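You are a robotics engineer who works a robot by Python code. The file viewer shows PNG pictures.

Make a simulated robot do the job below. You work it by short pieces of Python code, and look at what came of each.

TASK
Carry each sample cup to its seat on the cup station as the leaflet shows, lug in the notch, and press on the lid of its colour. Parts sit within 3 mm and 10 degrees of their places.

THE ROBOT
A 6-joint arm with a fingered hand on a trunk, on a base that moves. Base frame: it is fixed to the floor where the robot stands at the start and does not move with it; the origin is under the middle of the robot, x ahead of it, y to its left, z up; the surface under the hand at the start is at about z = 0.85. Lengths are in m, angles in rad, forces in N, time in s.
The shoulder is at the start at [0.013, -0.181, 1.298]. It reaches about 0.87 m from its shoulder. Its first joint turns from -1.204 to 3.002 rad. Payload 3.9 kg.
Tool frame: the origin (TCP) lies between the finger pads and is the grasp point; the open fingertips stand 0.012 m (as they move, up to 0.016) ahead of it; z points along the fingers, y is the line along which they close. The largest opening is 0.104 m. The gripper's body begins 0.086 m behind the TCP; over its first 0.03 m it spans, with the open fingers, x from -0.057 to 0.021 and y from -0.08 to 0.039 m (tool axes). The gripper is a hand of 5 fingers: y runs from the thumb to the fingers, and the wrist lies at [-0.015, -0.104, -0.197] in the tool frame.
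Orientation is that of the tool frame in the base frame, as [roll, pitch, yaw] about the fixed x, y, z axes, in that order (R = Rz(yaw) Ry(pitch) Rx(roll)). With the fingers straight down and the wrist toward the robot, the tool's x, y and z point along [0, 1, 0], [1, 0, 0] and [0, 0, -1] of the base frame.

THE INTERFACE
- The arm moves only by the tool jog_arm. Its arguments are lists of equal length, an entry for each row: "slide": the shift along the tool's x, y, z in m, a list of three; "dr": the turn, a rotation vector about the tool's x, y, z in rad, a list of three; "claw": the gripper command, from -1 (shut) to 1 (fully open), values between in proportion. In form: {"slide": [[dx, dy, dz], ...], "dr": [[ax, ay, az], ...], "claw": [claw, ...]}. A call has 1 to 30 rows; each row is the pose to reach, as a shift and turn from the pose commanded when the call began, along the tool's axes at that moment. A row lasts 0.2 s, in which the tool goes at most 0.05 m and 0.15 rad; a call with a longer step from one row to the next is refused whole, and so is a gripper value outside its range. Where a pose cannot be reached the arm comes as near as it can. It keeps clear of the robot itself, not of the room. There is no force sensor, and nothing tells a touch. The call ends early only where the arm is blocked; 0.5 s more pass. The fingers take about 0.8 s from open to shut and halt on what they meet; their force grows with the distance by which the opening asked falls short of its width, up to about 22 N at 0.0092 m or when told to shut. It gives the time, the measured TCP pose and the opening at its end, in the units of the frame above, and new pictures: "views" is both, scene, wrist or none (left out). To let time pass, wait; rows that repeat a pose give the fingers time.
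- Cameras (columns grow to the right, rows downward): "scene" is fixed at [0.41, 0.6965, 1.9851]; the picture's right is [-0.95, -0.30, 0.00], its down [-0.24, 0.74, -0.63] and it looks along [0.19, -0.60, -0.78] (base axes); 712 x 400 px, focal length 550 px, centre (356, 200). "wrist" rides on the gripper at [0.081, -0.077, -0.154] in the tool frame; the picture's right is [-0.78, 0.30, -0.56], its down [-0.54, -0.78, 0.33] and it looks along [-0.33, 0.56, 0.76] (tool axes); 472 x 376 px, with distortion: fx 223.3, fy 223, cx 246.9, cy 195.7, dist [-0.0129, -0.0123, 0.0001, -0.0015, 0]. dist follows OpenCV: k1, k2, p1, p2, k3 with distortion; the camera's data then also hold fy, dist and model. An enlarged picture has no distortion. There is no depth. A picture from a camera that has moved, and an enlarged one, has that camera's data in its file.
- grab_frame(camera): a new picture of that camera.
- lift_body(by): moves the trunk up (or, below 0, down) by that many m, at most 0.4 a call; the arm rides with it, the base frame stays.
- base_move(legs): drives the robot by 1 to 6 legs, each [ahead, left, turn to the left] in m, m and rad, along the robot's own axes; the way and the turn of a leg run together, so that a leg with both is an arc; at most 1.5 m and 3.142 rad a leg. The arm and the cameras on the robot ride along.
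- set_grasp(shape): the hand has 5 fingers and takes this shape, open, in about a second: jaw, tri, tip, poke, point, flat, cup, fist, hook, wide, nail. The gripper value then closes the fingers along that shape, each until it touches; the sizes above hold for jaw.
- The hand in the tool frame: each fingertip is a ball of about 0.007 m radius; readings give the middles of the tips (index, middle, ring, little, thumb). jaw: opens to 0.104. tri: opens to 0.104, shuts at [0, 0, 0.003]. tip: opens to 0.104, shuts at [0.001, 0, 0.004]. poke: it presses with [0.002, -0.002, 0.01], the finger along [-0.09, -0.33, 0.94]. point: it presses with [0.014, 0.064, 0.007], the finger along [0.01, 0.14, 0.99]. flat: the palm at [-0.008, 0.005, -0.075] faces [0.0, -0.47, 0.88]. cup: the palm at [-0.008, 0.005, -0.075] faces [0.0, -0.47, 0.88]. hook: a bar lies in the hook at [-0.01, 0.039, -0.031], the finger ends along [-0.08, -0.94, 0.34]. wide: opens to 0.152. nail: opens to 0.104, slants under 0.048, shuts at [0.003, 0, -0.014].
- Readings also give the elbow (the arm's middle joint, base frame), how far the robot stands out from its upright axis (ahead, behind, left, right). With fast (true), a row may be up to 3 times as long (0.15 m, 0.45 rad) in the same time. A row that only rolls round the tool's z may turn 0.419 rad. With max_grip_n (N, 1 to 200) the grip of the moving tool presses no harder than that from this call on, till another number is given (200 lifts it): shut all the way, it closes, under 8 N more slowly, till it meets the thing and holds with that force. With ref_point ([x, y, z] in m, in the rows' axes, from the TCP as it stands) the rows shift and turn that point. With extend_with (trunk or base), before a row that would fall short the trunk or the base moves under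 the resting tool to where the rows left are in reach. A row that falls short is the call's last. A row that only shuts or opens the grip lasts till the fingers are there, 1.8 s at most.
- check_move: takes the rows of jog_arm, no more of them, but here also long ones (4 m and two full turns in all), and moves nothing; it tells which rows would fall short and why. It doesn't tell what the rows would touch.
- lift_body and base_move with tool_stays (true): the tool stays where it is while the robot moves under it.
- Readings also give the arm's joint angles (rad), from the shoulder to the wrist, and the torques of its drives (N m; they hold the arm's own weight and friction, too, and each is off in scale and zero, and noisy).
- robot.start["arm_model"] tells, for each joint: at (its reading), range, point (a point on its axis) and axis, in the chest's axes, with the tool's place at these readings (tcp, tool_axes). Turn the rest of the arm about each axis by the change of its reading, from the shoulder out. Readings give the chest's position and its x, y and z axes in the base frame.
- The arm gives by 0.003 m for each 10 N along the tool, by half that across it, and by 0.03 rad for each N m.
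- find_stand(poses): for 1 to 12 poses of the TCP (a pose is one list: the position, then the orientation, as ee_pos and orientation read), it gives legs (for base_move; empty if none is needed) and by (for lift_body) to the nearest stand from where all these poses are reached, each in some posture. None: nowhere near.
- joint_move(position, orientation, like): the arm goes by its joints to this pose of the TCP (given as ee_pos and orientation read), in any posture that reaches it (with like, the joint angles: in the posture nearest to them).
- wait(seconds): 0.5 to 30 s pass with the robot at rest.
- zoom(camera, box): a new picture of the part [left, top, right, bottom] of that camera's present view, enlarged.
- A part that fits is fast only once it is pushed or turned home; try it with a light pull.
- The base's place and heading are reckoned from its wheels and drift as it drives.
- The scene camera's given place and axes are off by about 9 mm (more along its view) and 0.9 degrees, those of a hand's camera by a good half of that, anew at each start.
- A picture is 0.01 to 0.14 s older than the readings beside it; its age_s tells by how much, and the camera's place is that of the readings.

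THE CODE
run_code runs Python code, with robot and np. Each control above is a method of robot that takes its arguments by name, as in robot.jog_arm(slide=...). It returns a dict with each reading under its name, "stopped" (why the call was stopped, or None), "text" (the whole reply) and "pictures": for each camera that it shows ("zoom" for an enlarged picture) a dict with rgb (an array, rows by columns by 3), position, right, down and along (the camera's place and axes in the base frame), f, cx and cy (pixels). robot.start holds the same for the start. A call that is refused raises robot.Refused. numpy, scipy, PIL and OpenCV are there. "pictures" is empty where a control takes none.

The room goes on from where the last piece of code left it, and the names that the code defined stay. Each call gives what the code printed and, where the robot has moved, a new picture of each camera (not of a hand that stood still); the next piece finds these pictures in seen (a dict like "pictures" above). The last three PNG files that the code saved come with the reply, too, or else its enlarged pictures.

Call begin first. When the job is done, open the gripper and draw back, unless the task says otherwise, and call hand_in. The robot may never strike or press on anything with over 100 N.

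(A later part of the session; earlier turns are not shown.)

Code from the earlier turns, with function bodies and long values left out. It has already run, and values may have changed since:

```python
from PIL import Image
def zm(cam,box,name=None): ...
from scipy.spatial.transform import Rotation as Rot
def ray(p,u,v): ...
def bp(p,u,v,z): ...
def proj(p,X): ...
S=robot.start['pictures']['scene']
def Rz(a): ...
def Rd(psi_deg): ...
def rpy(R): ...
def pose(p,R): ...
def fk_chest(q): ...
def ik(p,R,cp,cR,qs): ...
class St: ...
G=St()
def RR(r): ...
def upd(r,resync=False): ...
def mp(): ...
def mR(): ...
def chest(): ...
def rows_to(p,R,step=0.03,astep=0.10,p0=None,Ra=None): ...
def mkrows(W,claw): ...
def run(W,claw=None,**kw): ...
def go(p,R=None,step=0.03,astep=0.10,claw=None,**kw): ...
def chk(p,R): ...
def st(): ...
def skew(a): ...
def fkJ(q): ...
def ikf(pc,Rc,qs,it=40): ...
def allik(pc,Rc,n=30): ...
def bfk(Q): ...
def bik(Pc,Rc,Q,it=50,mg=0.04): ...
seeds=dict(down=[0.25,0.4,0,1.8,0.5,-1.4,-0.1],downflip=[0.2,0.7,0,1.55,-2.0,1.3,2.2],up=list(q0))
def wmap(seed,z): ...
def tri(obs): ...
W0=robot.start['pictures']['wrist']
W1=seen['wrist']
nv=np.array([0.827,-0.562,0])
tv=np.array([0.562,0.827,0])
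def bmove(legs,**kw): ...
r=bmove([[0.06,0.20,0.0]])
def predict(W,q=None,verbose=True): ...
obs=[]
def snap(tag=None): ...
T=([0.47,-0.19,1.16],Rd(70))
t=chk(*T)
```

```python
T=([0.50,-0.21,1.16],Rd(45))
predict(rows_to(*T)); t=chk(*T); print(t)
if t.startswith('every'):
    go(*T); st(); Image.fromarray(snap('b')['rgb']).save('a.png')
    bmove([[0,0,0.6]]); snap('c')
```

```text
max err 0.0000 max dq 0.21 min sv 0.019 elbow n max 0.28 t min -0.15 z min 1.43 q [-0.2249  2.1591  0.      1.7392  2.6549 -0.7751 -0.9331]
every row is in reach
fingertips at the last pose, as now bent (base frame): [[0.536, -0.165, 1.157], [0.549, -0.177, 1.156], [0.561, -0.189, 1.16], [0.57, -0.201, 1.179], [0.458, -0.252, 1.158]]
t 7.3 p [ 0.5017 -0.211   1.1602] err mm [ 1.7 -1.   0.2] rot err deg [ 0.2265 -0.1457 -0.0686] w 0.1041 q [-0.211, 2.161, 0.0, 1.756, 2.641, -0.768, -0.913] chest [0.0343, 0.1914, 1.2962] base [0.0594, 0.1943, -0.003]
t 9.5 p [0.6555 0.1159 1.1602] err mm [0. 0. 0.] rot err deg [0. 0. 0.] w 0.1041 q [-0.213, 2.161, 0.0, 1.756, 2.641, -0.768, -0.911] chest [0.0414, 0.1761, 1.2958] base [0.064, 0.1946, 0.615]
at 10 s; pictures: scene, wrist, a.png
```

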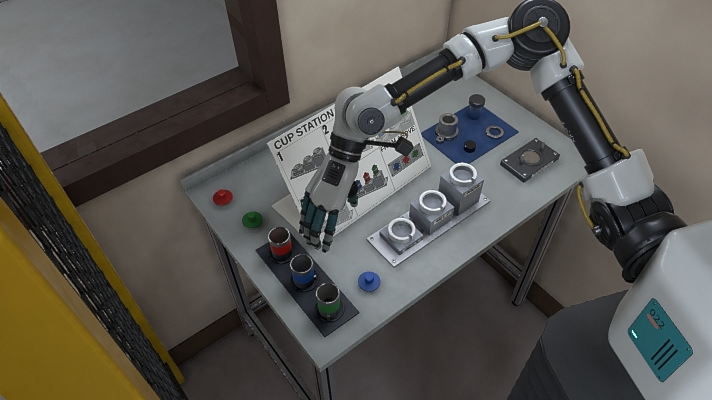

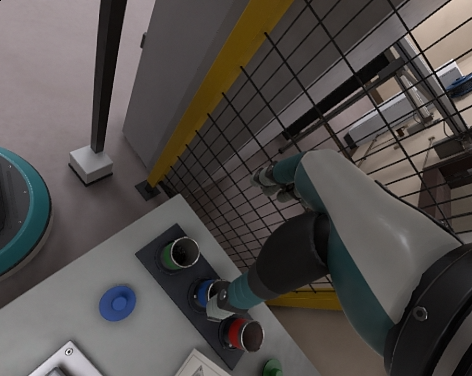

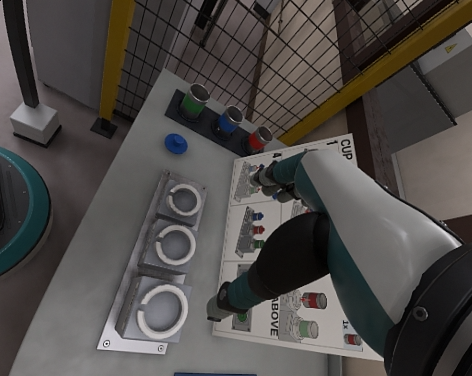

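```python
pc_,pb_=obs[-1],obs[-2]
def nt(X): return np.array([X@nv,X@tv,X[2]])
for n,(u,v) in dict(post=(149,190),postplate1=(135,186),postplate2=(147,200),foot1=(86,186),foot2=(113,172),foot3=(70,168),cab=(123,132)).items():
    X=bp(pc_,u,v,0); print(n,X,nt(X))
for n,(u,v) in dict(post=(104,127),foot1=(47,147),foot2=(61,127),foot3=(13,135)).items():
    X=bp(pb_,u,v,0); print(n,X,nt(X))
print('table corner',nt(bp(pc_,180,194,.85)),nt(bp(pb_,165,69,.85)),nt(bp(pc_,0,311,.85)),nt(bp(pb_,8,375,.85)))
print(nt(tri([(pc_,180,194),(pb_,165,69)])))
print('base',nt(np.array([0.064,0.1946,0])))
print('scene cam',nt(S['position']))
for n,(u,v,z) in dict(g=(184,252,.93),r=(250,336,.93),bl=(119,303,.87),scr=(69,351,.856)).items():
    X=bp(pc_,u,v,z); print(n,X,nt(X))
```

```text
post [0.6381 0.6388 0.    ] [0.1687 0.8869 0.    ]
postplate1 [0.5608 0.6296 0.    ] [0.11   0.8358 0.    ]
postplate2 [0.6496 0.5756 0.    ] [0.2137 0.8411 0.    ]
foot1 [0.352  0.5283 0.    ] [-0.0058  0.6348  0.    ]
foot2 [0.4292 0.6591 0.    ] [-0.0155  0.7863  0.    ]
foot3 [0.2498 0.5889 0.    ] [-0.1244  0.6274  0.    ]
cab [0.3723 0.9302 0.    ] [-0.2149  0.9785  0.    ]
post [0.6457 0.6503 0.    ] [0.1686 0.9007 0.    ]
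foot1 [0.3695 0.5321 0.    ] [0.0066 0.6477 0.    ]
foot2 [0.4442 0.648  0.    ] [0.0032 0.7855 0.    ]
foot3 [0.2484 0.6044 0.    ] [-0.1343  0.6395  0.    ]
table corner [0.382  0.5962 0.85  ] [0.3885 0.6    0.85  ] [0.3852 0.2703 0.85  ] [ 0.3895 -0.0722  0.85  ]
[0.386  0.5926 0.8566]
base [-0.0564  0.1969  0.    ]
scene cam [-0.0524  0.8064  1.9851]
g [0.6743 0.1405 0.93  ] [0.4787 0.4951 0.93  ]
r [0.8339 0.0318 0.93  ] [0.6717 0.495  0.93  ]
bl [0.6127 0.0469 0.87  ] [0.4803 0.3831 0.87  ]
scr [ 0.5728 -0.0267  0.856 ] [0.4887 0.2999 0.856 ]
at 10 s; pictures: none, as the robot has not moved
```

```python
a=zm('wrist',[195,290,295,376],'a.png'); b=zm('wrist',[90,220,215,330],'b.png'); print(a['rgb'].shape,a['f'])
c=zm('scene',[255,215,315,270],'c.png')
```

```text
(376, 472, 3) 945.5
at 10 s; pictures: a.png, b.png, c.png
```

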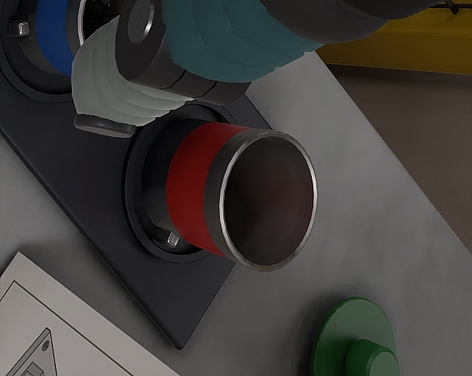

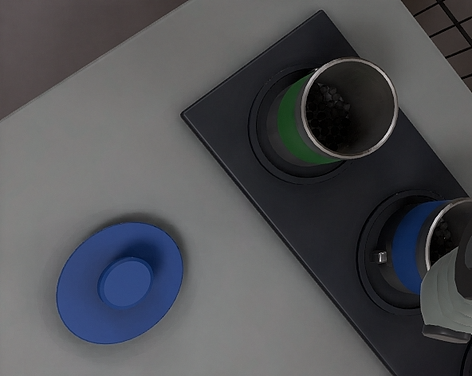

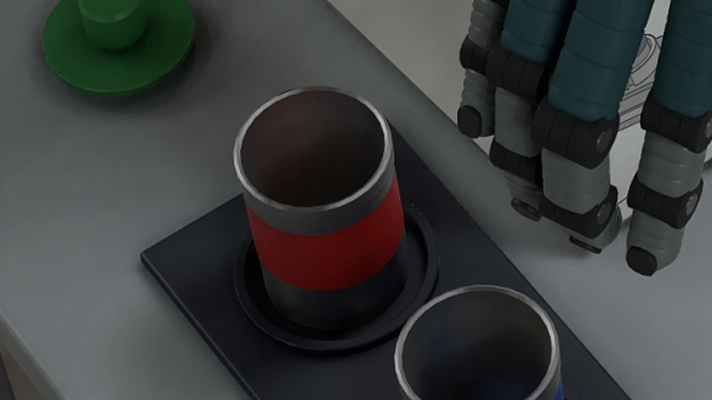

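```python
def hd(v): return np.degrees(np.arctan2(v[1],v[0]))
def fitcirc(P):
    P=np.array(P)[:,:2]; A=np.c_[2*P,np.ones(len(P))]; s=np.linalg.lstsq(A,(P**2).sum(1),rcond=None)[0]
    r=np.sqrt(s[2]+s[0]**2+s[1]**2); return s[:2],r,np.std(np.linalg.norm(P-s[:2],axis=1))
for z in (.92,.93,.94):
    print(z,fitcirc([bp(a,u,v,z) for u,v in [(270,129),(319,185),(265,271),(219,215),(300,250),(238,146)]]),fitcirc([bp(b,u,v,z) for u,v in [(346,57),(398,112),(352,158),(300,105)]]))
cr=fitcirc([bp(a,u,v,.858) for u,v in [(124,185),(135,240),(175,263),(140,135),(195,262)]]); print(cr)
print('red lug',hd(bp(a,173,238,.872)[:2]-cr[0]),np.linalg.norm(bp(a,173,238,.872)[:2]-cr[0]))
cb=fitcirc([bp(b,u,v,.858) for u,v in [(358,255),(370,297),(400,314),(375,210),(415,191)]]); print(cb)
print('blue lug',hd(bp(b,381,257,.872)[:2]-cb[0]))
cg=fitcirc([bp(b,u,v,.858) for u,v in [(248,125),(265,168),(305,184),(262,84),(295,66)]]); print(cg)
print('lid',fitcirc([bp(b,u,v,.858) for u,v in [(56,298),(100,344),(184,270),(140,222),(160,322),(80,243)]]),fitcirc([bp(b,u,v,.877) for u,v in [(102,290),(120,307),(151,277),(134,260)]]))
```

```text
0.92 (array([0.8481, 0.0324]), np.float64(0.026514753393999037), np.float64(0.00036615274983241893)) (array([0.6799, 0.144 ]), np.float64(0.026435019494370042), np.float64(0.0001894497261078545))
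0.93 (array([0.8408, 0.0329]), np.float64(0.025841448330682228), np.float64(0.00035685481306677047)) (array([0.6769, 0.1417]), np.float64(0.02576373916184854), np.float64(0.00018463891538902973))
0.94 (array([0.8335, 0.0334]), np.float64(0.025168143267343318), np.float64(0.0003475568763010587)) (array([0.6739, 0.1394]), np.float64(0.025092458829341892), np.float64(0.00017982810467020058))
(array([0.8421, 0.0305]), np.float64(0.03321314683244667), np.float64(0.000385753934665661))
red lug -115.73387151628282 0.0240070678944913
(array([0.7599, 0.0875]), np.float64(0.033876670397723), np.float64(0.00015443257887826228))
blue lug -162.2951510831419
(array([0.6767, 0.1428]), np.float64(0.03439135287822909), np.float64(0.0004653628538679542))
lid (array([0.613 , 0.0466]), np.float64(0.027295538371293095), np.float64(0.0002747263725863746)) (array([0.613 , 0.0463]), np.float64(0.010018527176121563), np.float64(4.806783617720975e-05))
at 10 s; pictures: none, as the robot has not moved
```

```python
bmove([[0,0,-0.55]])
cp,cR=chest(); qa=np.array(G.r['joint angles'])
def rob2w(x,y,z):
    bx,by,h=G.r['robot x, y, heading']; return np.array([bx,by,0])+Rz(h)@np.array([x,y,z])
def jpath(qa,qb):
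    Q=np.array([qa+(qb-qa)*s for s in np.linspace(0,1,11)]); p,R,J,pts=bfk(Q)
    for i in range(11): print(nt(cR@p[i]+cp),'wrist',nt(cR@pts[i,5]+cp),'elbow',nt(cR@pts[i,2]+cp))
for tgt,psi in [((0.52,-0.36,1.17),30)]:
    p=rob2w(*tgt); R=Rd(psi+np.degrees(G.r['robot x, y, heading'][2]))
    for s in allik(cR.T@(p-cp),cR.T@R,40): print(s)
    qb,e=ikf(cR.T@(p-cp),cR.T@R,seeds['down']); print(p,qb,e); jpath(qa,qb)
```

```text
t 11.3 p [ 0.5217 -0.1846  1.1612] err mm [0. 0. 0.] rot err deg [0. 0. 0.] w 0.1041 q [-0.211, 2.159, 0.0, 1.758, 2.639, -0.766, -0.909] chest [0.0325, 0.1896, 1.2977] base [0.0578, 0.1942, 0.065]
[ 0.8198  0.6618  0.      1.7575  1.022  -1.8952 -0.2002]
[ 0.8614  0.8048  0.      1.3719 -2.0578  1.7433  2.6096]
[-0.5238  2.2527  0.      1.5134 -0.2469  0.6031  2.1327]
[ 0.6001 -0.1313  1.17  ] [ 0.8196  0.6622  0.      1.7573  1.0217 -1.8945 -0.2004] 1.9940693044500795e-05
[0.532  0.1432 1.164 ] wrist [0.5368 0.07   1.3172] elbow [ 0.2819 -0.1163  1.471 ]
[0.5327 0.1215 1.1637] wrist [0.5406 0.046  1.3156] elbow [ 0.2785 -0.1496  1.4343]
[0.5348 0.1057 1.1585] wrist [0.5443 0.029  1.3098] elbow [ 0.2775 -0.1726  1.3921]
[0.5388 0.0967 1.1503] wrist [0.5484 0.0198 1.3014] elbow [ 0.2796 -0.1843  1.3466]
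[0.5447 0.0954 1.1411] wrist [0.5531 0.0189 1.2925] elbow [ 0.285  -0.1841  1.3005]
[0.552  0.102  1.1331] wrist [0.558  0.0263 1.285 ] elbow [ 0.2934 -0.1722  1.2564]
[0.5599 0.1162 1.1284] wrist [0.5627 0.0414 1.2809] elbow [ 0.3044 -0.1492  1.2168]
[0.5672 0.1372 1.1288] wrist [0.5662 0.0634 1.2817] elbow [ 0.3168 -0.116   1.1839]
[0.5724 0.164  1.1354] wrist [0.5673 0.0911 1.2886] elbow [ 0.3295 -0.0744  1.1595]
[0.5739 0.1951 1.1491] wrist [0.5647 0.1228 1.3025] elbow [ 0.3408 -0.0261  1.1447]
[0.5701 0.2287 1.17  ] wrist [0.5571 0.157  1.3234] elbow [0.3493 0.0268 1.1402]
at 11 s; pictures: scene, wrist
```

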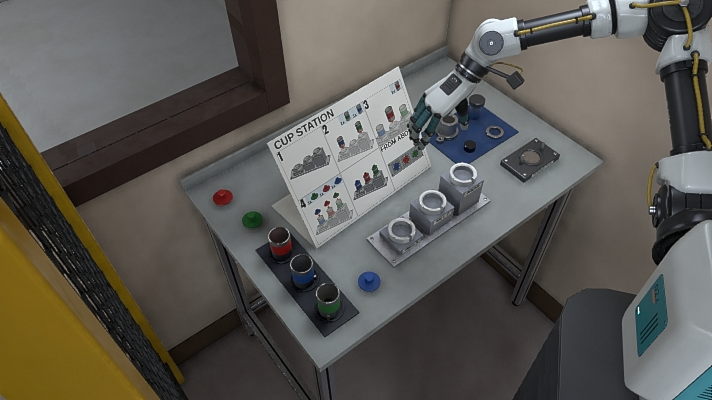

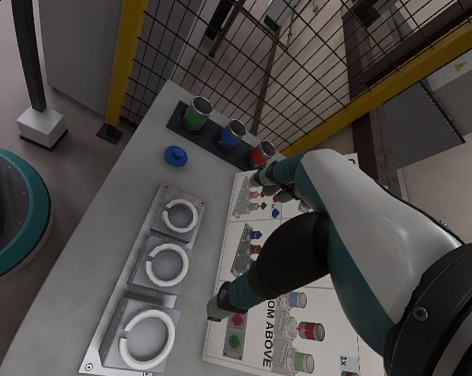

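```python
p=rob2w(0.56,-0.32,1.15); R=Rd(25)
qb,e=ikf(cR.T@(p-cp),cR.T@R,seeds['down']); print(p,nt(p),qb,e)
r=robot.joint_move(position=p.tolist(),orientation=rpy(R).tolist(),like=qb.tolist()); upd(r,True); st()
r=robot.set_grasp(shape='tri'); upd(r,True); print(r['text'])
```

```text
[ 0.6374 -0.0887  1.15  ] [0.577  0.2848 1.15  ] [ 0.8545  0.4194  0.      1.6987  0.6699 -1.9006 -0.1706] 4.370790116642172e-07
Traceback (most recent call last):
  File "code18", line 3, in <module>
    r=robot.joint_move(position=p.tolist(),orientation=rpy(R).tolist(),like=qb.tolist()); upd(r,True); st()
Refused: it found no way there; nothing moved
at 11 s; pictures: scene, wrist
```

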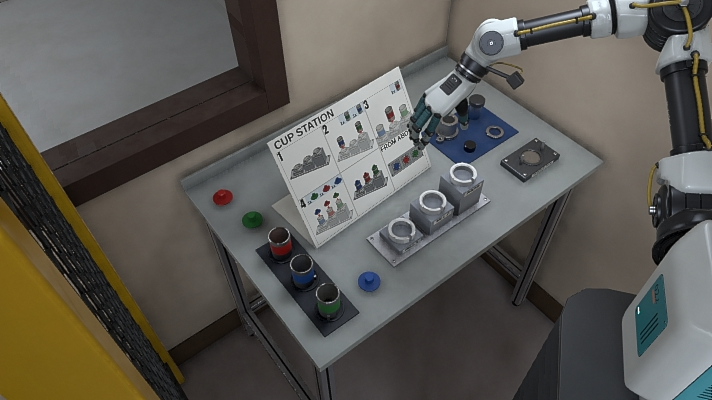

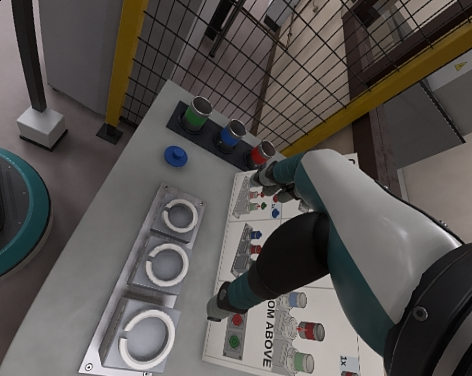

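```python
def Rt(psi,pitch=0,roll=0):  # pitch>0: fingers lean along +tool y ; roll about tool y
    return Rd(psi)@Rot.from_euler('x',-np.radians(pitch)).as_matrix()@Rot.from_euler('y',np.radians(roll)).as_matrix()
print(Rt(0,30)[:,2])
p=rob2w(0.58,-0.32,1.17); R=Rt(25,30)
qb,e=ikf(cR.T@(p-cp),cR.T@R,seeds['down']); print(p,nt(p),qb,e); jpath(qa,qb)
try:
    r=robot.joint_move(position=p.tolist(),orientation=rpy(R).tolist(),like=qb.tolist()); upd(r,True); st()
except robot.Refused as ex: print(ex)
```

```text
[ 0.5    0.    -0.866]
[ 0.6574 -0.0875  1.17  ] [0.5928 0.2971 1.17  ] [ 0.521   0.71    0.      1.9331  0.956  -1.1675 -0.0385] 1.6560766428365358e-06
[0.532  0.1432 1.164 ] wrist [0.5368 0.07   1.3172] elbow [ 0.2819 -0.1163  1.471 ]
[0.537  0.1297 1.1545] wrist [0.5404 0.0518 1.3053] elbow [ 0.2814 -0.1465  1.4343]
[0.5427 0.1237 1.1432] wrist [0.5434 0.0409 1.2915] elbow [ 0.2815 -0.1684  1.3931]
[0.5492 0.1253 1.1319] wrist [0.546  0.0375 1.2773] elbow [ 0.2825 -0.1812  1.3488]
[0.5566 0.1344 1.1223] wrist [0.5482 0.0413 1.2641] elbow [ 0.2846 -0.1844  1.3033]
[0.5647 0.1505 1.1159] wrist [0.5499 0.0518 1.2533] elbow [ 0.2879 -0.178   1.2581]
[0.5729 0.1727 1.114 ] wrist [0.5507 0.0683 1.2461] elbow [ 0.2922 -0.1621  1.2151]
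[0.5807 0.2    1.118 ] wrist [0.5501 0.0897 1.2434] elbow [ 0.297  -0.1374  1.1759]
[0.5872 0.2308 1.1285] wrist [0.5476 0.1147 1.2459] elbow [ 0.3018 -0.1047  1.1419]
[0.5915 0.2637 1.1458] wrist [0.5427 0.1421 1.2539] elbow [ 0.306  -0.0651  1.1144]
[0.5928 0.2971 1.17  ] wrist [0.5348 0.1705 1.2672] elbow [ 0.3087 -0.0201  1.0942]
t 13.8 p [ 0.657  -0.0872  1.1683] err mm [0. 0. 0.] rot err deg [0. 0. 0.] w 0.1041 q [-0.532, 2.426, 0.0, 1.955, 2.166, 0.401, 0.017] chest [0.0339, 0.1903, 1.2977] base [0.0577, 0.1942, 0.065]
at 14 s; pictures: scene, wrist
```

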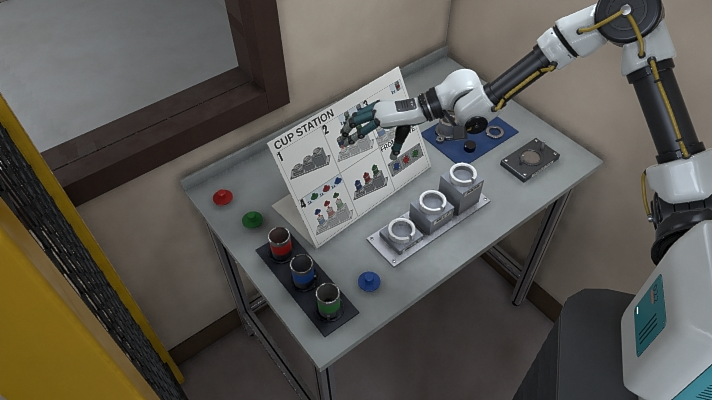

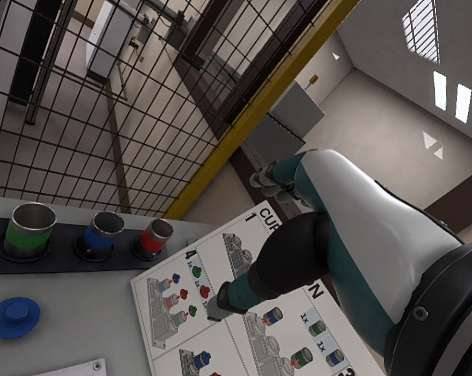

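```python
cp,cR=chest()
def chk1(p,R):
    return robot.check_move(**mkrows([(np.array(p),R)],G.claw))['text'].split('fingertips')[0]
for tgt,psi in [((0.6,-0.3,0.95),0),((0.6,-0.25,1.02),0),((0.6,-0.25,1.08),0),((0.6,-0.25,1.13),0),((0.55,-0.2,0.95),60),((0.55,-0.2,1.05),50),((0.55,-0.25,0.95),-60),((0.55,-0.25,1.07),-60)]:
    p=rob2w(*tgt); R=Rd(psi+3.7)
    print(tgt,psi,allik(cR.T@(p-cp),cR.T@R,25)); print('   ',chk1(p,R))
```

```text
(0.6, -0.3, 0.95) 0 [array([ 0.5717,  0.1868,  0.    ,  1.4699,  0.1913, -1.3878, -0.0214])]
    would fall short: row 1 (row 1: joint 2 at its end (1 is at the shoulder); short by 0.169 m and 0.489 rad; another posture of the arm reaches the last pose; with extend_with the robot looks for a place from which the rows are in reach)

(0.6, -0.25, 1.02) 0 [array([ 0.663 ,  0.0633,  0.    ,  1.5809,  0.0654, -1.5884, -0.0015])]
    would fall short: row 1 (row 1: joint 2 at its end (1 is at the shoulder); short by 0.135 m and 0.524 rad; another posture of the arm reaches the last pose; with extend_with the robot looks for a place from which the rows are in reach)

(0.6, -0.25, 1.08) 0 [array([ 0.7713,  0.0651,  0.    ,  1.6122,  0.0676, -1.7279,  0.0009])]
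    would fall short: row 1 (row 1: joint 2 at its end (1 is at the shoulder); short by 0.093 m and 0.524 rad; another posture of the arm reaches the last pose; with extend_with the robot looks for a place from which the rows are in reach)

(0.6, -0.25, 1.13) 0 [array([ 0.8759,  0.0648,  0.    ,  1.6106,  0.0667, -1.8311,  0.0005])]
    would fall short: row 1 (row 1: joint 2 at its end (1 is at the shoulder); short by 0.068 m and 0.524 rad; another posture of the arm reaches the last pose; with extend_with the robot looks for a place from which the rows are in reach)

(0.55, -0.2, 0.95) 60 [array([ 0.5986,  0.174 ,  0.    ,  1.5246,  0.73  , -1.7322, -0.8575]), array([ 0.6253,  0.3683,  0.    ,  1.1943, -2.2402,  1.5585,  2.0302])]
    would fall short: row 1 (row 1: joint 2 at its end (1 is at the shoulder); short by 0.127 m and 0.419 rad; another posture of the arm reaches the last pose; with extend_with the robot looks for a place from which the rows are in reach)

(0.55, -0.2, 1.05) 50 [array([ 0.719 ,  0.4077,  0.    ,  1.3961, -2.2632,  1.6904,  2.3624]), array([ 0.6954,  0.1753,  0.    ,  1.71  ,  0.6912, -1.8879, -0.5622])]
    would fall short: row 1 (row 1: joint 2 at its end (1 is at the shoulder); short by 0.081 m and 0.332 rad; another posture of the arm reaches the last pose; with extend_with the robot looks for a place from which the rows are in reach)

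(0.55, -0.25, 0.95) -60 [array([ 0.5353, -0.1647,  0.    ,  1.4276, -0.7101, -1.6019,  0.9502]), array([ 0.5202,  0.1176,  0.    ,  1.6672,  2.7001,  1.7849, -2.3191])]
    would fall short: row 1 (row 1: joint 2 at its end (1 is at the shoulder); short by 0.206 m and 1.344 rad; another posture of the arm reaches the last pose; with extend_with the robot looks for a place from which the rows are in reach)

(0.55, -0.25, 1.07) -60 [array([ 0.7303, -0.1765,  0.    ,  1.5308, -0.7449, -1.846 ,  0.7777])]
    would fall short: row 1 (row 1: joint 2 at its end (1 is at the shoulder); short by 0.111 m and 1.344 rad; another posture of the arm reaches the last pose; with extend_with the robot looks for a place from which the rows are in reach)
at 14 s; pictures: scene, wrist
```

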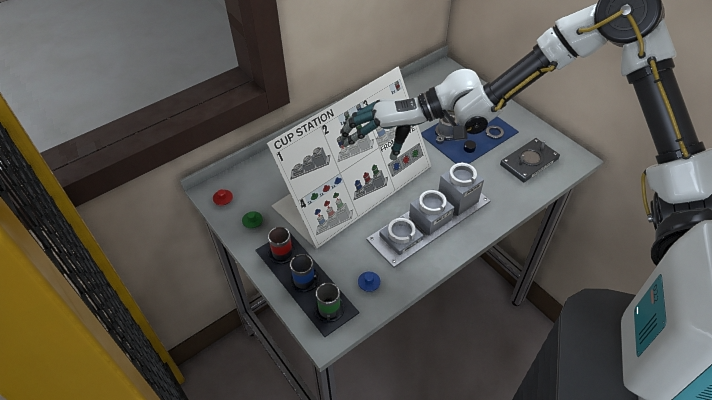

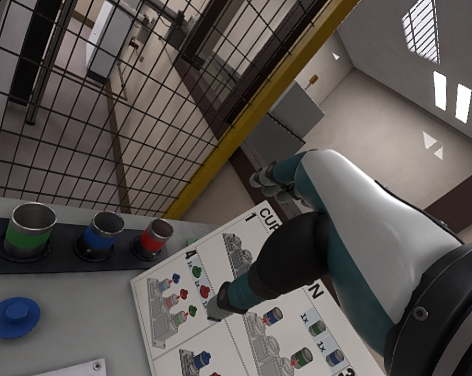

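```python
qa=np.array(G.r['joint angles'])
for tgt,psi,pit in [((0.56,-0.22,1.07),0,0),((0.56,-0.22,1.10),0,10)]:
    p=rob2w(*tgt); R=Rt(psi+3.7,pit)
    qb,e=ikf(cR.T@(p-cp),cR.T@R,seeds['down']); print(p,nt(p),qb,e); jpath(qa,qb)
```

```text
[0.6308 0.011  1.07  ] [0.5155 0.3636 1.07  ] [ 0.6632 -0.0246  0.      1.7936 -0.0232 -1.8013 -0.0073] 3.5779166368854813e-07
[0.5888 0.2992 1.1731] wrist [0.5307 0.1729 1.2707] elbow [ 0.3145 -0.0166  1.4971]
[0.601  0.2515 1.1754] wrist [0.5436 0.1276 1.2764] elbow [ 0.3085 -0.0897  1.4592]
[0.6112 0.2098 1.1649] wrist [0.5511 0.0901 1.2693] elbow [ 0.2991 -0.1449  1.4023]
[0.6206 0.1787 1.1438] wrist [0.5552 0.0649 1.2516] elbow [ 0.2895 -0.1768  1.332 ]
[0.629  0.1615 1.1159] wrist [0.557  0.0555 1.2274] elbow [ 0.282  -0.1824  1.2554]
[0.6349 0.1606 1.0859] wrist [0.5569 0.0639 1.2017] elbow [ 0.2772 -0.161   1.1806]
[0.6354 0.1769 1.0589] wrist [0.554  0.0901 1.1802] elbow [ 0.2746 -0.1147  1.1156]
[0.627  0.2092 1.0399] wrist [0.5465 0.1323 1.1681] elbow [ 0.272  -0.048   1.0671]
[0.6063 0.2549 1.0335] wrist [0.5316 0.1865 1.1698] elbow [0.2663 0.0328 1.0398]
[0.5698 0.3087 1.043 ] wrist [0.5065 0.2474 1.1881] elbow [0.2543 0.1198 1.0356]
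[0.5155 0.3637 1.07  ] wrist [0.4684 0.3081 1.2234] elbow [0.2325 0.2047 1.0539]
[0.6308 0.011  1.1   ] [0.5155 0.3636 1.1   ] [ 0.6166 -0.0283  0.      1.9337 -0.0255 -1.7202 -0.0116] 3.022812393537138e-06
[0.5888 0.2992 1.1731] wrist [0.5307 0.1729 1.2707] elbow [ 0.3145 -0.0166  1.4971]
[0.5948 0.2547 1.1712] wrist [0.5397 0.1299 1.2724] elbow [ 0.3091 -0.0893  1.4586]
[0.599  0.2185 1.159 ] wrist [0.5434 0.0964 1.263 ] elbow [ 0.2998 -0.1444  1.4015]
[0.6035 0.1941 1.1391] wrist [0.5439 0.0759 1.2455] elbow [ 0.2899 -0.1766  1.3311]
[0.6087 0.1833 1.1155] wrist [0.5426 0.0706 1.224 ] elbow [ 0.2813 -0.1829  1.2544]
[0.6134 0.187  1.0925] wrist [0.5397 0.0812 1.203 ] elbow [ 0.2749 -0.1625  1.1792]
[0.615  0.2044 1.0743] wrist [0.5343 0.1067 1.1873] elbow [ 0.2703 -0.1175  1.1133]
[0.6097 0.234  1.064 ] wrist [0.5248 0.1448 1.1809] elbow [ 0.2657 -0.052   1.0634]
[0.5937 0.2729 1.064 ] wrist [0.5089 0.1916 1.1866] elbow [0.2582 0.0276 1.0341]
[0.5632 0.3178 1.0758] wrist [0.4841 0.2426 1.2059] elbow [0.2448 0.1138 1.0277]
[0.5155 0.3637 1.1   ] wrist [0.4482 0.2924 1.2387] elbow [0.2225 0.1986 1.0437]
at 14 s; pictures: none, as the robot has not moved
```

```python
try:
    r=robot.joint_move(position=p.tolist(),orientation=rpy(R).tolist(),like=qb.tolist()); upd(r,True); st()
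    r=robot.set_grasp(shape='tri'); upd(r,True); print(r['text'])
except robot.Refused as ex: print(ex)
```

```text
it found no way there; nothing moved
at 14 s; pictures: scene, wrist
```

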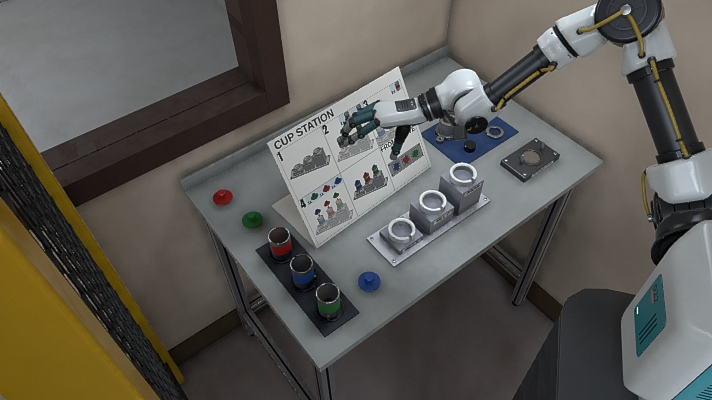

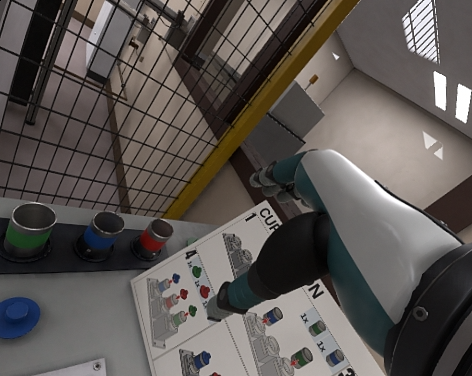

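```python
def jm(q):
    cp,cR=chest(); p,R,_,_=fkJ(np.array(q)); p=cR@p+cp; R=cR@R
    try:
        r=robot.joint_move(position=p.tolist(),orientation=rpy(R).tolist(),like=[float(x) for x in q]); upd(r,True)
        d=np.abs(np.array(r['joint angles'])-q).max(); print('q',r['joint angles'],'dq',round(d,2),nt(mp())); return d<0.35
    except robot.Refused as ex: print('refused',ex); return False
p=rob2w(0.56,-0.28,1.15); R=Rt(10,20)
qb,e=ikf(cR.T@(p-cp),cR.T@R,seeds['down']); print(qb,e); jpath(qa,qb)
for s in (0.2,0.4,0.6,0.8,1.0):
    if not jm(qa+(qb-qa)*s): break
```

```text
[ 0.5795  0.3394  0.      2.0536  0.4024 -1.5924  0.096 ] 0.00016653968755887222
[0.5888 0.2992 1.1731] wrist [0.5307 0.1729 1.2707] elbow [ 0.3145 -0.0166  1.4971]
[0.5888 0.2618 1.1731] wrist [0.5353 0.137  1.2751] elbow [ 0.3084 -0.0807  1.4672]
[0.587  0.2321 1.1665] wrist [0.5361 0.109  1.2719] elbow [ 0.3002 -0.1321  1.4223]
[0.5856 0.2117 1.1553] wrist [0.5348 0.0909 1.2632] elbow [ 0.2921 -0.1669  1.3658]
[0.5857 0.2017 1.142 ] wrist [0.5324 0.0837 1.2519] elbow [ 0.286  -0.1824  1.3023]
[0.5874 0.202  1.1296] wrist [0.5294 0.0875 1.2409] elbow [ 0.2828 -0.1777  1.237 ]
[0.5895 0.212  1.1209] wrist [0.5256 0.1016 1.233 ] elbow [ 0.2824 -0.1528  1.1753]
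[0.5898 0.2302 1.1178] wrist [0.5199 0.1245 1.2308] elbow [ 0.284  -0.1098  1.1223]
[0.5857 0.255  1.1216] wrist [0.511  0.1539 1.2357] elbow [ 0.2857 -0.0517  1.0823]
[0.5741 0.2844 1.1324] wrist [0.4973 0.1874 1.2487] elbow [0.2852 0.0172 1.0584]
[0.5523 0.3163 1.15  ] wrist [0.477  0.2223 1.2698] elbow [0.2801 0.092  1.0518]
q [-0.3, 2.044, 0.0, 1.983, 1.95, 0.01, -0.072] dq 0.14 [0.5887 0.2317 1.1675]
q [-0.291, 1.686, 0.0, 1.684, -0.6, 0.3, 2.091] dq 2.06 [0.5844 0.201  1.1417]
at 21 s; pictures: scene, wrist
```

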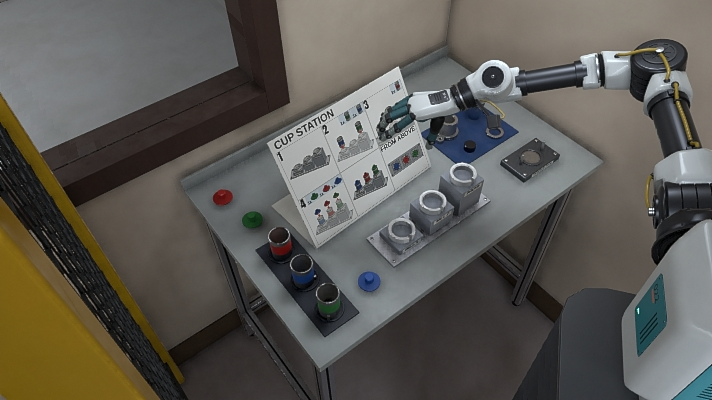

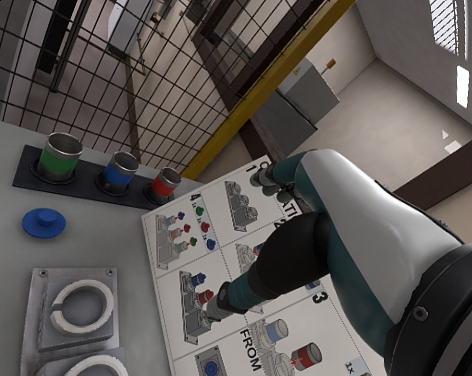

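```python
cp,cR=chest(); qa=np.array(G.r['joint angles'])
for tgt,psi,pit in [((0.60,-0.25,1.09),0,0),((0.58,-0.28,1.12),0,15)]:
    p=rob2w(*tgt); R=Rt(psi+3.7,pit)
    qb,e=ikf(cR.T@(p-cp),cR.T@R,seeds['down']); print(p,nt(p),qb,e); jpath(qa,qb); print(chk1(p,R))
```

```text
[ 0.6727 -0.0163  1.09  ] [0.5655 0.3646 1.09  ] [ 0.7879  0.0623  0.      1.6194  0.0647 -1.7523  0.0012] 0.0002705224883216477
[0.583  0.2036 1.1459] wrist [0.5288 0.0857 1.2554] elbow [ 0.2937 -0.1756  1.3259]
[0.6352 0.1888 1.1878] wrist [0.5423 0.0671 1.2612] elbow [ 0.2842 -0.1852  1.2773]
[0.6787 0.1585 1.2166] wrist [0.5538 0.0518 1.2596] elbow [ 0.2781 -0.1812  1.2273]
[0.7109 0.1228 1.2247] wrist [0.5631 0.0434 1.2508] elbow [ 0.2756 -0.1636  1.1788]
[0.7308 0.0948 1.2102] wrist [0.5704 0.0455 1.2365] elbow [ 0.2763 -0.1334  1.1352]
[0.7378 0.0858 1.1777] wrist [0.5753 0.0607 1.2201] elbow [ 0.2792 -0.0919  1.0992]
[0.7316 0.1033 1.1368] wrist [0.5769 0.0901 1.2057] elbow [ 0.2831 -0.0413  1.073 ]
[0.7115 0.1477 1.0993] wrist [0.5739 0.133  1.1978] elbow [0.2862 0.0159 1.0581]
[0.6768 0.2132 1.0756] wrist [0.5644 0.1868 1.2002] elbow [0.2869 0.077  1.0553]
[0.6276 0.2895 1.0722] wrist [0.5465 0.2471 1.2152] elbow [0.2834 0.139  1.0644]
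[0.5655 0.3644 1.0901] wrist [0.5184 0.3087 1.2435] elbow [0.2741 0.199  1.0845]
would fall short: row 1 (row 1: the arm can't take that pose from this posture; short by 0.124 m and 0.436 rad; another posture of the arm reaches the last pose; with extend_with the robot looks for a place from which the rows are in reach)

[ 0.6547 -0.0475  1.12  ] [0.5681 0.3286 1.12  ] [ 0.6231  0.2026  0.      1.9152  0.1963 -1.6149  0.0661] 4.846137676047195e-07
[0.583  0.2036 1.1459] wrist [0.5288 0.0857 1.2554] elbow [ 0.2937 -0.1756  1.3259]
[0.6206 0.1999 1.1831] wrist [0.5346 0.075  1.2596] elbow [ 0.2848 -0.185   1.2814]
[0.6533 0.1832 1.2115] wrist [0.5395 0.0667 1.2595] elbow [ 0.2782 -0.1834  1.2356]
[0.679  0.1602 1.2249] wrist [0.5432 0.0627 1.2549] elbow [ 0.2741 -0.1709  1.1905]
[0.6958 0.1399 1.2212] wrist [0.5454 0.0654 1.2468] elbow [ 0.2724 -0.1478  1.1484]
[0.7028 0.131  1.2023] wrist [0.5457 0.0764 1.2369] elbow [ 0.2725 -0.1152  1.1114]
[0.699  0.1396 1.1743] wrist [0.5436 0.0968 1.2278] elbow [ 0.2737 -0.0742  1.0813]
[0.6838 0.1679 1.1454] wrist [0.5382 0.1263 1.2222] elbow [ 0.2751 -0.0266  1.0595]
[0.6567 0.2133 1.1234] wrist [0.5285 0.1635 1.223 ] elbow [0.2756 0.0259 1.047 ]
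[0.6177 0.2696 1.1141] wrist [0.5132 0.2059 1.2318] elbow [0.2739 0.0811 1.0441]
[0.5682 0.3286 1.12  ] wrist [0.4917 0.2501 1.2497] elbow [0.2689 0.1368 1.0508]
would fall short: row 1 (row 1: the arm can't take that pose from this posture; short by 0.086 m and 0.297 rad; another posture of the arm reaches the last pose; with extend_with the robot looks for a place from which the rows are in reach)
at 21 s; pictures: scene, wrist
```

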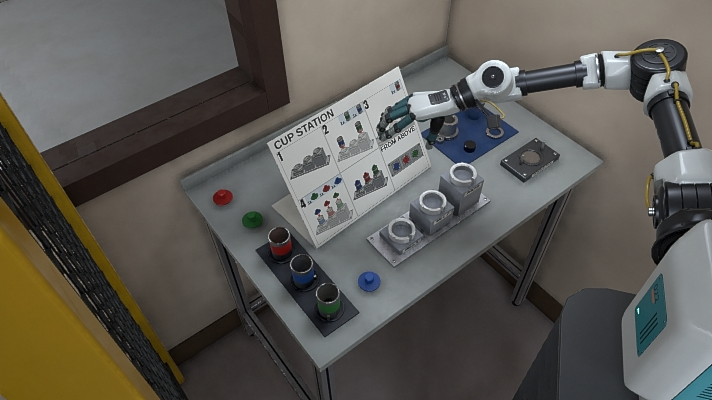

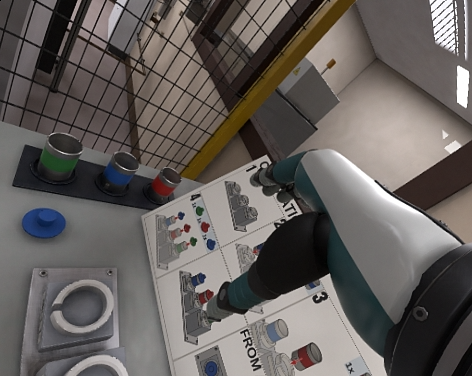

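```python
try:
    r=robot.joint_move(position=p.tolist(),orientation=rpy(R).tolist(),like=qb.tolist()); upd(r,True); st()
except robot.Refused as ex: print(ex)
```

```text
t 23.4 p [ 0.6541 -0.048   1.1194] err mm [0. 0. 0.] rot err deg [0. 0. 0.] w 0.1041 q [-0.675, 2.503, 0.0, 1.869, -0.037, -0.316, 2.534] chest [0.034, 0.1916, 1.2972] base [0.0577, 0.1942, 0.065]
at 23 s; pictures: scene, wrist
```

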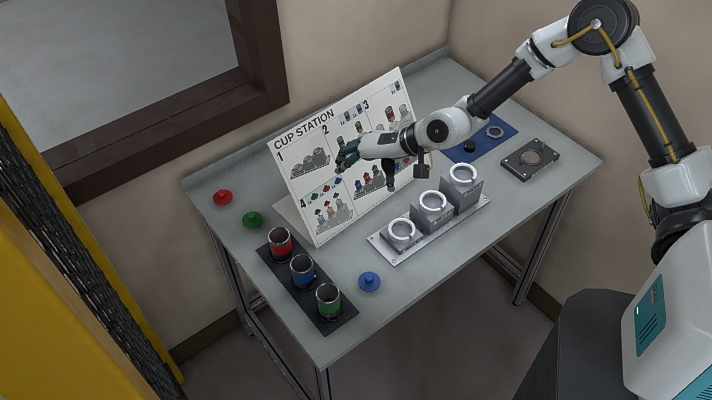

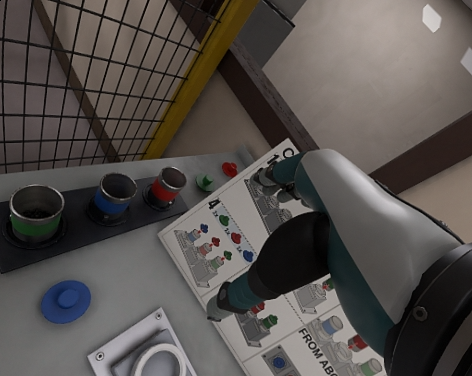

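```python
cp,cR=chest(); qa=np.array(G.r['joint angles'])
def desc(q):
    p,R,J,pts=fkJ(np.array(q,float)); 
    return f"{np.round(q,2)} tcp {nt(cR@p+cp)} z {(cR@R)[:,2]} det {np.linalg.det(J)*1e4:.2f} elbow(chest) {pts[2]}"
print(desc(qa))
qA=np.array([-0.3,2.044,0,1.983,1.95,0.01,-0.072]); qB=np.array([0.58,0.34,0,2.05,0.40,-1.59,0.096])
for s in np.linspace(0,1,9): print(desc(qA+(qB-qA)*s))
print(robot.check_move.__doc__, robot.joint_move.__doc__)
```

```text
[-0.68  2.5   0.    1.87 -0.04 -0.32  2.53] tcp [0.5646 0.3316 1.1225] z [ 0.2581  0.0117 -0.966 ] det 0.59 elbow(chest) [ 0.2279 -0.3729  0.1914]
[-0.3   2.04  0.    1.98  1.95  0.01 -0.07] tcp [0.5823 0.2364 1.1703] z [ 0.4011  0.1993 -0.894 ] det -0.10 elbow(chest) [ 0.1117 -0.4704  0.1381]
[-0.19  1.83  0.    1.99  1.76 -0.19 -0.05] tcp [0.5789 0.217  1.1592] z [ 0.3867  0.1932 -0.9017] det 0.05 elbow(chest) [ 0.084  -0.4959  0.0809]
[-0.08  1.62  0.    2.    1.56 -0.39 -0.03] tcp [0.5781 0.2071 1.1456] z [ 0.3847  0.1718 -0.9069] det 0.04 elbow(chest) [ 0.0697 -0.5069  0.0161]
[ 0.03  1.4   0.    2.01  1.37 -0.59 -0.01] tcp [0.5799 0.2071 1.1326] z [ 0.391   0.1395 -0.9097] det -0.14 elbow(chest) [ 0.0703 -0.5029 -0.0508]
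[ 0.14  1.19  0.    2.02  1.18 -0.79  0.01] tcp [0.5831 0.2165 1.123 ] z [ 0.3995  0.1025 -0.9109] det -0.43 elbow(chest) [ 0.0855 -0.4842 -0.1141]
[ 0.25  0.98  0.    2.02  0.98 -0.99  0.03] tcp [0.5852 0.234  1.1191] z [ 0.4033  0.0681 -0.9125] det -0.76 elbow(chest) [ 0.1135 -0.4516 -0.1687]
[ 0.36  0.77  0.    2.03  0.79 -1.19  0.05] tcp [0.5831 0.2578 1.1221] z [ 0.3966  0.0442 -0.9169] det -1.07 elbow(chest) [ 0.1509 -0.4065 -0.21  ]
[ 0.47  0.55  0.    2.04  0.59 -1.39  0.08] tcp [0.5734 0.2861 1.1323] z [ 0.3752  0.0384 -0.9261] det -1.32 elbow(chest) [ 0.1932 -0.351  -0.2351]
[ 0.58  0.34  0.    2.05  0.4  -1.59  0.1 ] tcp [0.553  0.3169 1.1492] z [ 0.3369  0.0569 -0.9397] det -1.48 elbow(chest) [ 0.235  -0.2876 -0.2423]
None None
at 23 s; pictures: none, as the robot has not moved
```

```python
qb=np.array([0.3,0.9,0,2.02,0.9,-1.07,0.04]); jpath(qa,qb)
jm(qb)
```

```text
[0.5646 0.3316 1.1225] wrist [0.4876 0.2538 1.2523] elbow [0.3308 0.0228 1.485 ]
[0.6036 0.2923 1.1638] wrist [0.508  0.2146 1.2806] elbow [ 0.3248 -0.0323  1.4737]
[0.6329 0.2474 1.1932] wrist [0.5224 0.1746 1.2997] elbow [ 0.3162 -0.0816  1.4517]
[0.6521 0.2022 1.2085] wrist [0.5316 0.1369 1.3088] elbow [ 0.3065 -0.1231  1.42  ]
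[0.6621 0.1627 1.2096] wrist [0.5368 0.1046 1.3083] elbow [ 0.2973 -0.1546  1.3803]
[0.664  0.1346 1.1985] wrist [0.5388 0.0808 1.2998] elbow [ 0.2895 -0.1746  1.3345]
[0.6592 0.1219 1.179 ] wrist [0.5387 0.0677 1.2856] elbow [ 0.284  -0.1823  1.2854]
[0.6489 0.1269 1.1563] wrist [0.5368 0.0667 1.2687] elbow [ 0.2813 -0.1771  1.2355]
[0.6338 0.1498 1.1359] wrist [0.5332 0.0782 1.2526] elbow [ 0.2812 -0.1593  1.1879]
[0.6142 0.1885 1.1231] wrist [0.5276 0.1015 1.2405] elbow [ 0.2833 -0.1297  1.1451]
[0.5895 0.2394 1.1218] wrist [0.5191 0.1347 1.2354] elbow [ 0.2868 -0.0898  1.1095]
q [0.305, 0.881, 0.0, 2.039, 0.874, -1.098, 0.047] dq 0.03 [0.5897 0.24   1.1218]
at 28 s; pictures: scene, wrist
```

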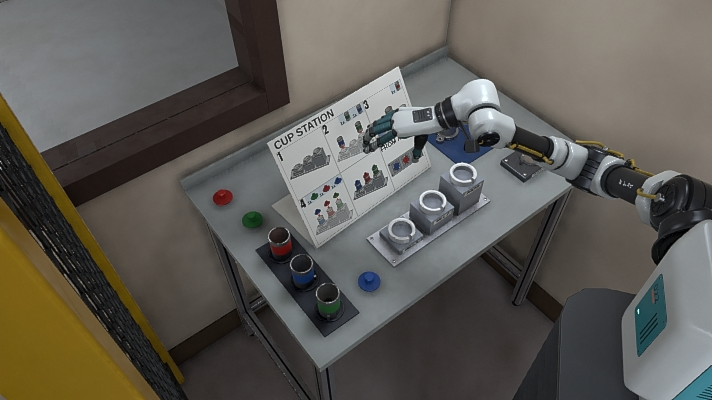

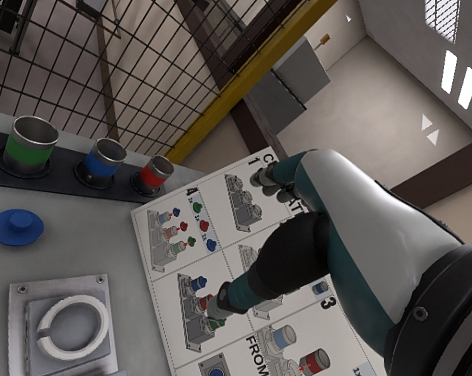

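```python
r=robot.set_grasp(shape='tri'); upd(r,True); print(r['fingertips'],r['width'])
cp,cR=chest()
def chk(p,R):
    W=rows_to(p,R,0.04,0.12)[:30]
    return robot.check_move(**mkrows(W,G.claw))['text'].split('fingertips')[0].strip()
for tgt,psi in [((0.6,-0.3,0.95),0),((0.6,-0.25,1.02),0),((0.6,-0.25,1.08),0),((0.6,-0.25,1.13),0),((0.55,-0.2,0.95),60),((0.55,-0.2,1.05),50),((0.55,-0.25,0.95),-60),((0.55,-0.25,1.07),-60),((0.55,-0.4,1.07),-30),((0.55,-0.4,1.07),0),((0.55,-0.4,0.9),0),((0.5,-0.4,0.9),40)]:
    p=rob2w(*tgt); R=Rd(psi+3.7)
    o,q=predict(rows_to(p,R),verbose=False)
    print(tgt,psi,np.round(q,2),round(o[:,0].max(),3),chk(p,R)[:170])
```

```text
[[0.008, 0.0583, 0.0028], [-0.0096, 0.0589, 0.0042], [-0.0244, -0.0081, -0.0501], [-0.0371, -0.009, -0.0563], [-0.0007, -0.0601, 0.0023]] 0.1022
(0.6, -0.3, 0.95) 0 [ 0.57  0.19  0.    1.47  0.19 -1.39 -0.02] 0.0 every row is in reach
(0.6, -0.25, 1.02) 0 [ 0.66  0.06  0.    1.58  0.06 -1.59 -0.  ] 0.0 every row is in reach
(0.6, -0.25, 1.08) 0 [ 0.77  0.06  0.    1.62  0.07 -1.73  0.  ] 0.0 every row is in reach
(0.6, -0.25, 1.13) 0 [ 0.87  0.06  0.    1.61  0.07 -1.83  0.  ] 0.0 every row is in reach
(0.55, -0.2, 0.95) 60 [ 0.59  0.17  0.    1.53  0.73 -1.73 -0.86] 0.0 every row is in reach
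(0.55, -0.2, 1.05) 50 [ 0.69  0.17  0.    1.71  0.69 -1.89 -0.56] 0.0 every row is in reach
(0.55, -0.25, 0.95) -60 [ 0.53 -0.17  0.    1.43 -0.71 -1.6   0.95] 0.0 every row is in reach
(0.55, -0.25, 1.07) -60 [ 0.73 -0.18  0.    1.53 -0.75 -1.85  0.78] 0.0 every row is in reach
(0.55, -0.4, 1.07) -30 [ 0.64  0.38  0.    1.69  0.08 -1.74  0.42] 0.0 every row is in reach
(0.55, -0.4, 1.07) 0 [ 0.61  0.57  0.    1.71  0.57 -1.64  0.07] 0.0 every row is in reach
(0.55, -0.4, 0.9) 0 [ 0.39  0.46  0.    1.49  0.48 -1.23 -0.04] 0.0 every row is in reach
(0.5, -0.4, 0.9) 40 [ 0.35  0.67  0.    1.48  1.09 -1.36 -0.75] 0.0 every row is in reach
at 28 s; pictures: scene, wrist
```

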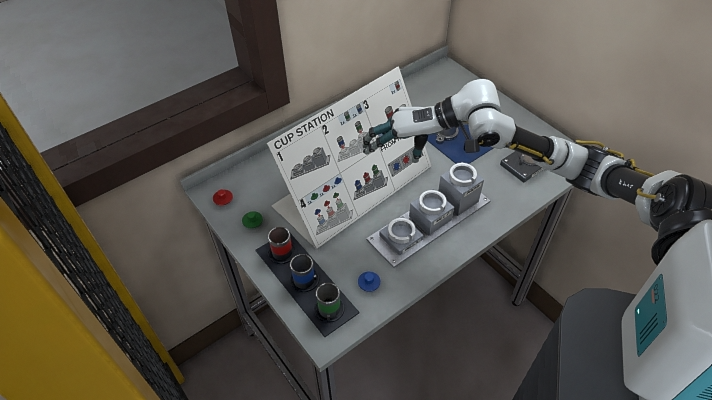

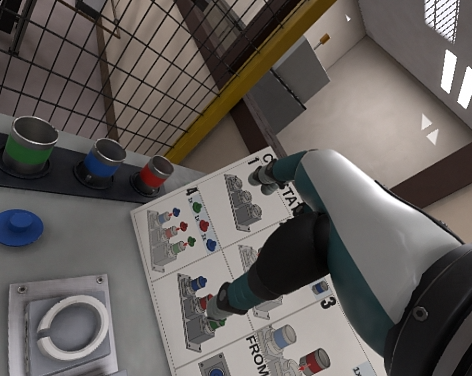

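```python
def base_to(n,t,hdeg,**kw):
    bx,by,h=G.r['robot x, y, heading']; d=Rz(-h)@(n*nv+t*tv-np.array([bx,by,0])); dh=np.radians(hdeg)-h
    legs=[]
    if np.hypot(d[0],d[1])>0.008: legs.append([float(d[0]),float(d[1]),0.])
    if abs(dh)>0.01: legs.append([0.,0.,float(dh)])
    if legs: return bmove(legs,**kw)
go(rob2w(0.58,-0.3,1.10),Rd(4)); st()
r=robot.lift_body(by=0.04); upd(r,True); st()
base_to(-0.07,0.25,-14); print(G.r['text'])
```

```text
t 30.2 p [ 0.6555 -0.0682  1.1007] err mm [-0.4615 -0.707   0.7   ] rot err deg [0.2833 0.0543 0.1943] w 0.1022 q [0.761, 0.229, 0.0, 1.707, 0.243, -1.808, 0.024] chest [0.0357, 0.1922, 1.2979] base [0.0578, 0.1943, 0.065]
t 31.4 p [ 0.6564 -0.0669  1.1389] err mm [0. 0. 0.] rot err deg [0. 0. 0.] w 0.1022 q [0.764, 0.22, 0.0, 1.693, 0.234, -1.805, 0.021] chest [0.0329, 0.1916, 1.3346] base [0.0577, 0.1942, 0.065]
t 33.9 p [ 0.5717 -0.1835  1.1407] err mm [0. 0. 0.] rot err deg [0. 0. 0.] w 0.1022 q [0.764, 0.222, 0.0, 1.695, 0.236, -1.806, 0.021] chest [0.058, 0.2512, 1.3344] base [0.0855, 0.2497, -0.242]
time_s: 33.9
ee_pos: [0.5717, -0.1835, 1.1407]
orientation: [-3.141, -0.004, 1.335]
width: 0.1022
shape: tri
fingertips: [[0.008, 0.0583, 0.0028], [-0.0096, 0.0589, 0.0042], [-0.0246, -0.0073, -0.0556], [-0.0368, -0.008, -0.0612], [-0.0007, -0.0601, 0.0023]]
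joint angles: [0.764, 0.222, 0.0, 1.695, 0.236, -1.806, 0.021]
joint torques: [16.36, 1.31, 0.48, 5.36, -0.62, 0.61, -0.04]
elbow: [0.2698, -0.0609, 1.1231]
trunk travel left (down, up): [-0.438, 0.019]
robot x, y, heading: [0.0855, 0.2497, -0.242]
stands out: [0.654, 0.31, 0.284, 0.363]
chest position: [0.058, 0.2512, 1.3344]
chest axes: [[0.9698, -0.2441, -0.0028], [0.2441, 0.9698, 0.0028], [0.002, -0.0034, 1.0]]
at 34 s; pictures: scene, wrist
```

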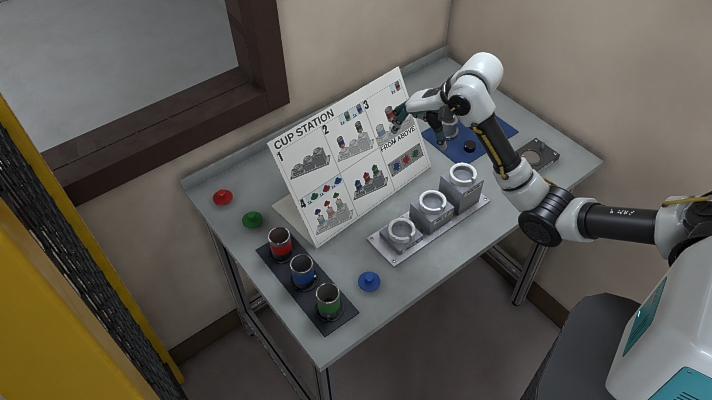

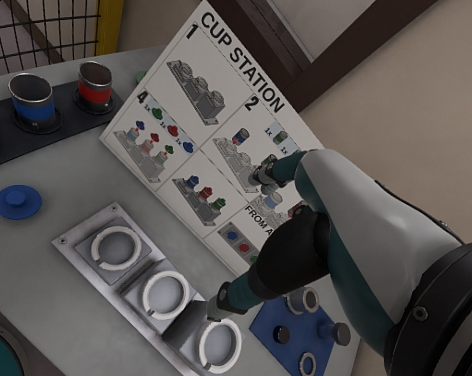

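```python
def W_(n,t,z): return n*nv+t*tv+np.array([0,0,z])
p=snap('B0')
seat0=[bp(p,116,247,.895),bp(p,165,296,.93),bp(p,219,345,.965)]
print([nt(s) for s in seat0])
def wz(X,rad,tag=None,ref=None):
    ref=ref or snap()
    c=proj(ref,X)[0]; d=(np.array(X)-ref['position'])@ref['along']
    if d<0.03 or not(0<c[0]<472 and 0<c[1]<376): return None
    h=max(31.5,ref['f']*rad/d*1.15); w=h*472/376
    h=min(h,187);w=min(w,235)
    cx=np.clip(c[0],w,472-w); cy=np.clip(c[1],h,376-h)
    z=dict(robot.zoom(camera='wrist',box=[int(cx-w),int(cy-h),int(cx+w),int(cy+h)])['pictures']['zoom'])
    z['tp']=ref['tp']; z['tR']=ref['tR']; z['base']=ref['base']; z['tag']=tag
    return z
cal=[]
def calview():
    robot.wait(seconds=0.5); r=robot.wait(seconds=0.5); upd(r)
    f=snap('cal'); cal.append((f,[wz(s,0.04,i,f) for i,s in enumerate(seat0)]))
calview()
views=[((0.55,0.12,1.07),Rt(-34)),((0.55,0.05,1.07),Rt(-70)),((0.57,0.16,1.05),Rt(-65)),((0.56,0.22,1.03),Rt(-20)),((0.56,0.14,1.06),Rt(15)),((0.56,0.07,1.08),Rt(30)),((0.54,0.05,1.07),Rt(-10,15,0)),((0.56,0.10,1.10),Rt(-30,0,-15)),((0.54,0.10,1.08),Rt(-30,10,18))]
q=None;pp,Rp=G.p,G.R
for x,R in views:
    o,q=predict(rows_to(W_(*x),R,p0=pp,Ra=Rp),q); pp,Rp=W_(*x),R
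```

```text
[array([0.541 , 0.2426, 0.895 ]), array([0.539 , 0.1411, 0.93  ]), array([0.5406, 0.044 , 0.965 ])]
max err 0.0000 max dq 0.08 min sv 0.084 elbow n max 0.25 t min 0.07 z min 1.07 q [ 0.5165  0.2656  0.      1.8062  0.0597 -1.706   0.3168]
max err 0.0000 max dq 0.07 min sv 0.085 elbow n max 0.21 t min 0.06 z min 1.07 q [ 0.5423  0.2887  0.      1.6927 -0.2413 -1.8113  0.7683]
max err 0.0000 max dq 0.08 min sv 0.097 elbow n max 0.21 t min 0.09 z min 1.08 q [ 0.6404  0.0025  0.      1.4904 -0.4849 -1.672   0.7234]
max err 0.0000 max dq 0.08 min sv 0.102 elbow n max 0.21 t min 0.15 z min 1.07 q [ 0.5616  0.0288  0.      1.6361 -0.032  -1.5526  0.0859]
max err 0.0000 max dq 0.12 min sv 0.086 elbow n max 0.23 t min 0.01 z min 1.07 q [ 0.5822  0.46    0.      1.6653  0.7604 -1.6372 -0.3534]
max err 0.0000 max dq 0.13 min sv 0.071 elbow n max 0.24 t min -0.05 z min 1.12 q [ 0.6345  0.6853  0.      1.5328  1.1183 -1.6779 -0.6351]
max err 0.0000 max dq 0.14 min sv 0.049 elbow n max 0.23 t min -0.15 z min 1.14 q [ 0.0471  0.9572  0.      2.0042  0.7427 -0.9887  0.3399]
max err 0.0001 max dq 0.23 min sv 0.057 elbow n max 0.22 t min -0.11 z min 1.07 q [ 0.6173  0.1887  0.      1.7273 -0.1851 -1.7437  0.0386]
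max err 0.0000 max dq 0.14 min sv 0.063 elbow n max 0.22 t min -0.09 z min 1.08 q [ 0.2029  0.7149  0.      2.0142  0.6106 -1.247   0.6643]
at 35 s; pictures: scene, wrist, 089_zoom.png, 090_zoom.png, 091_zoom.png
```

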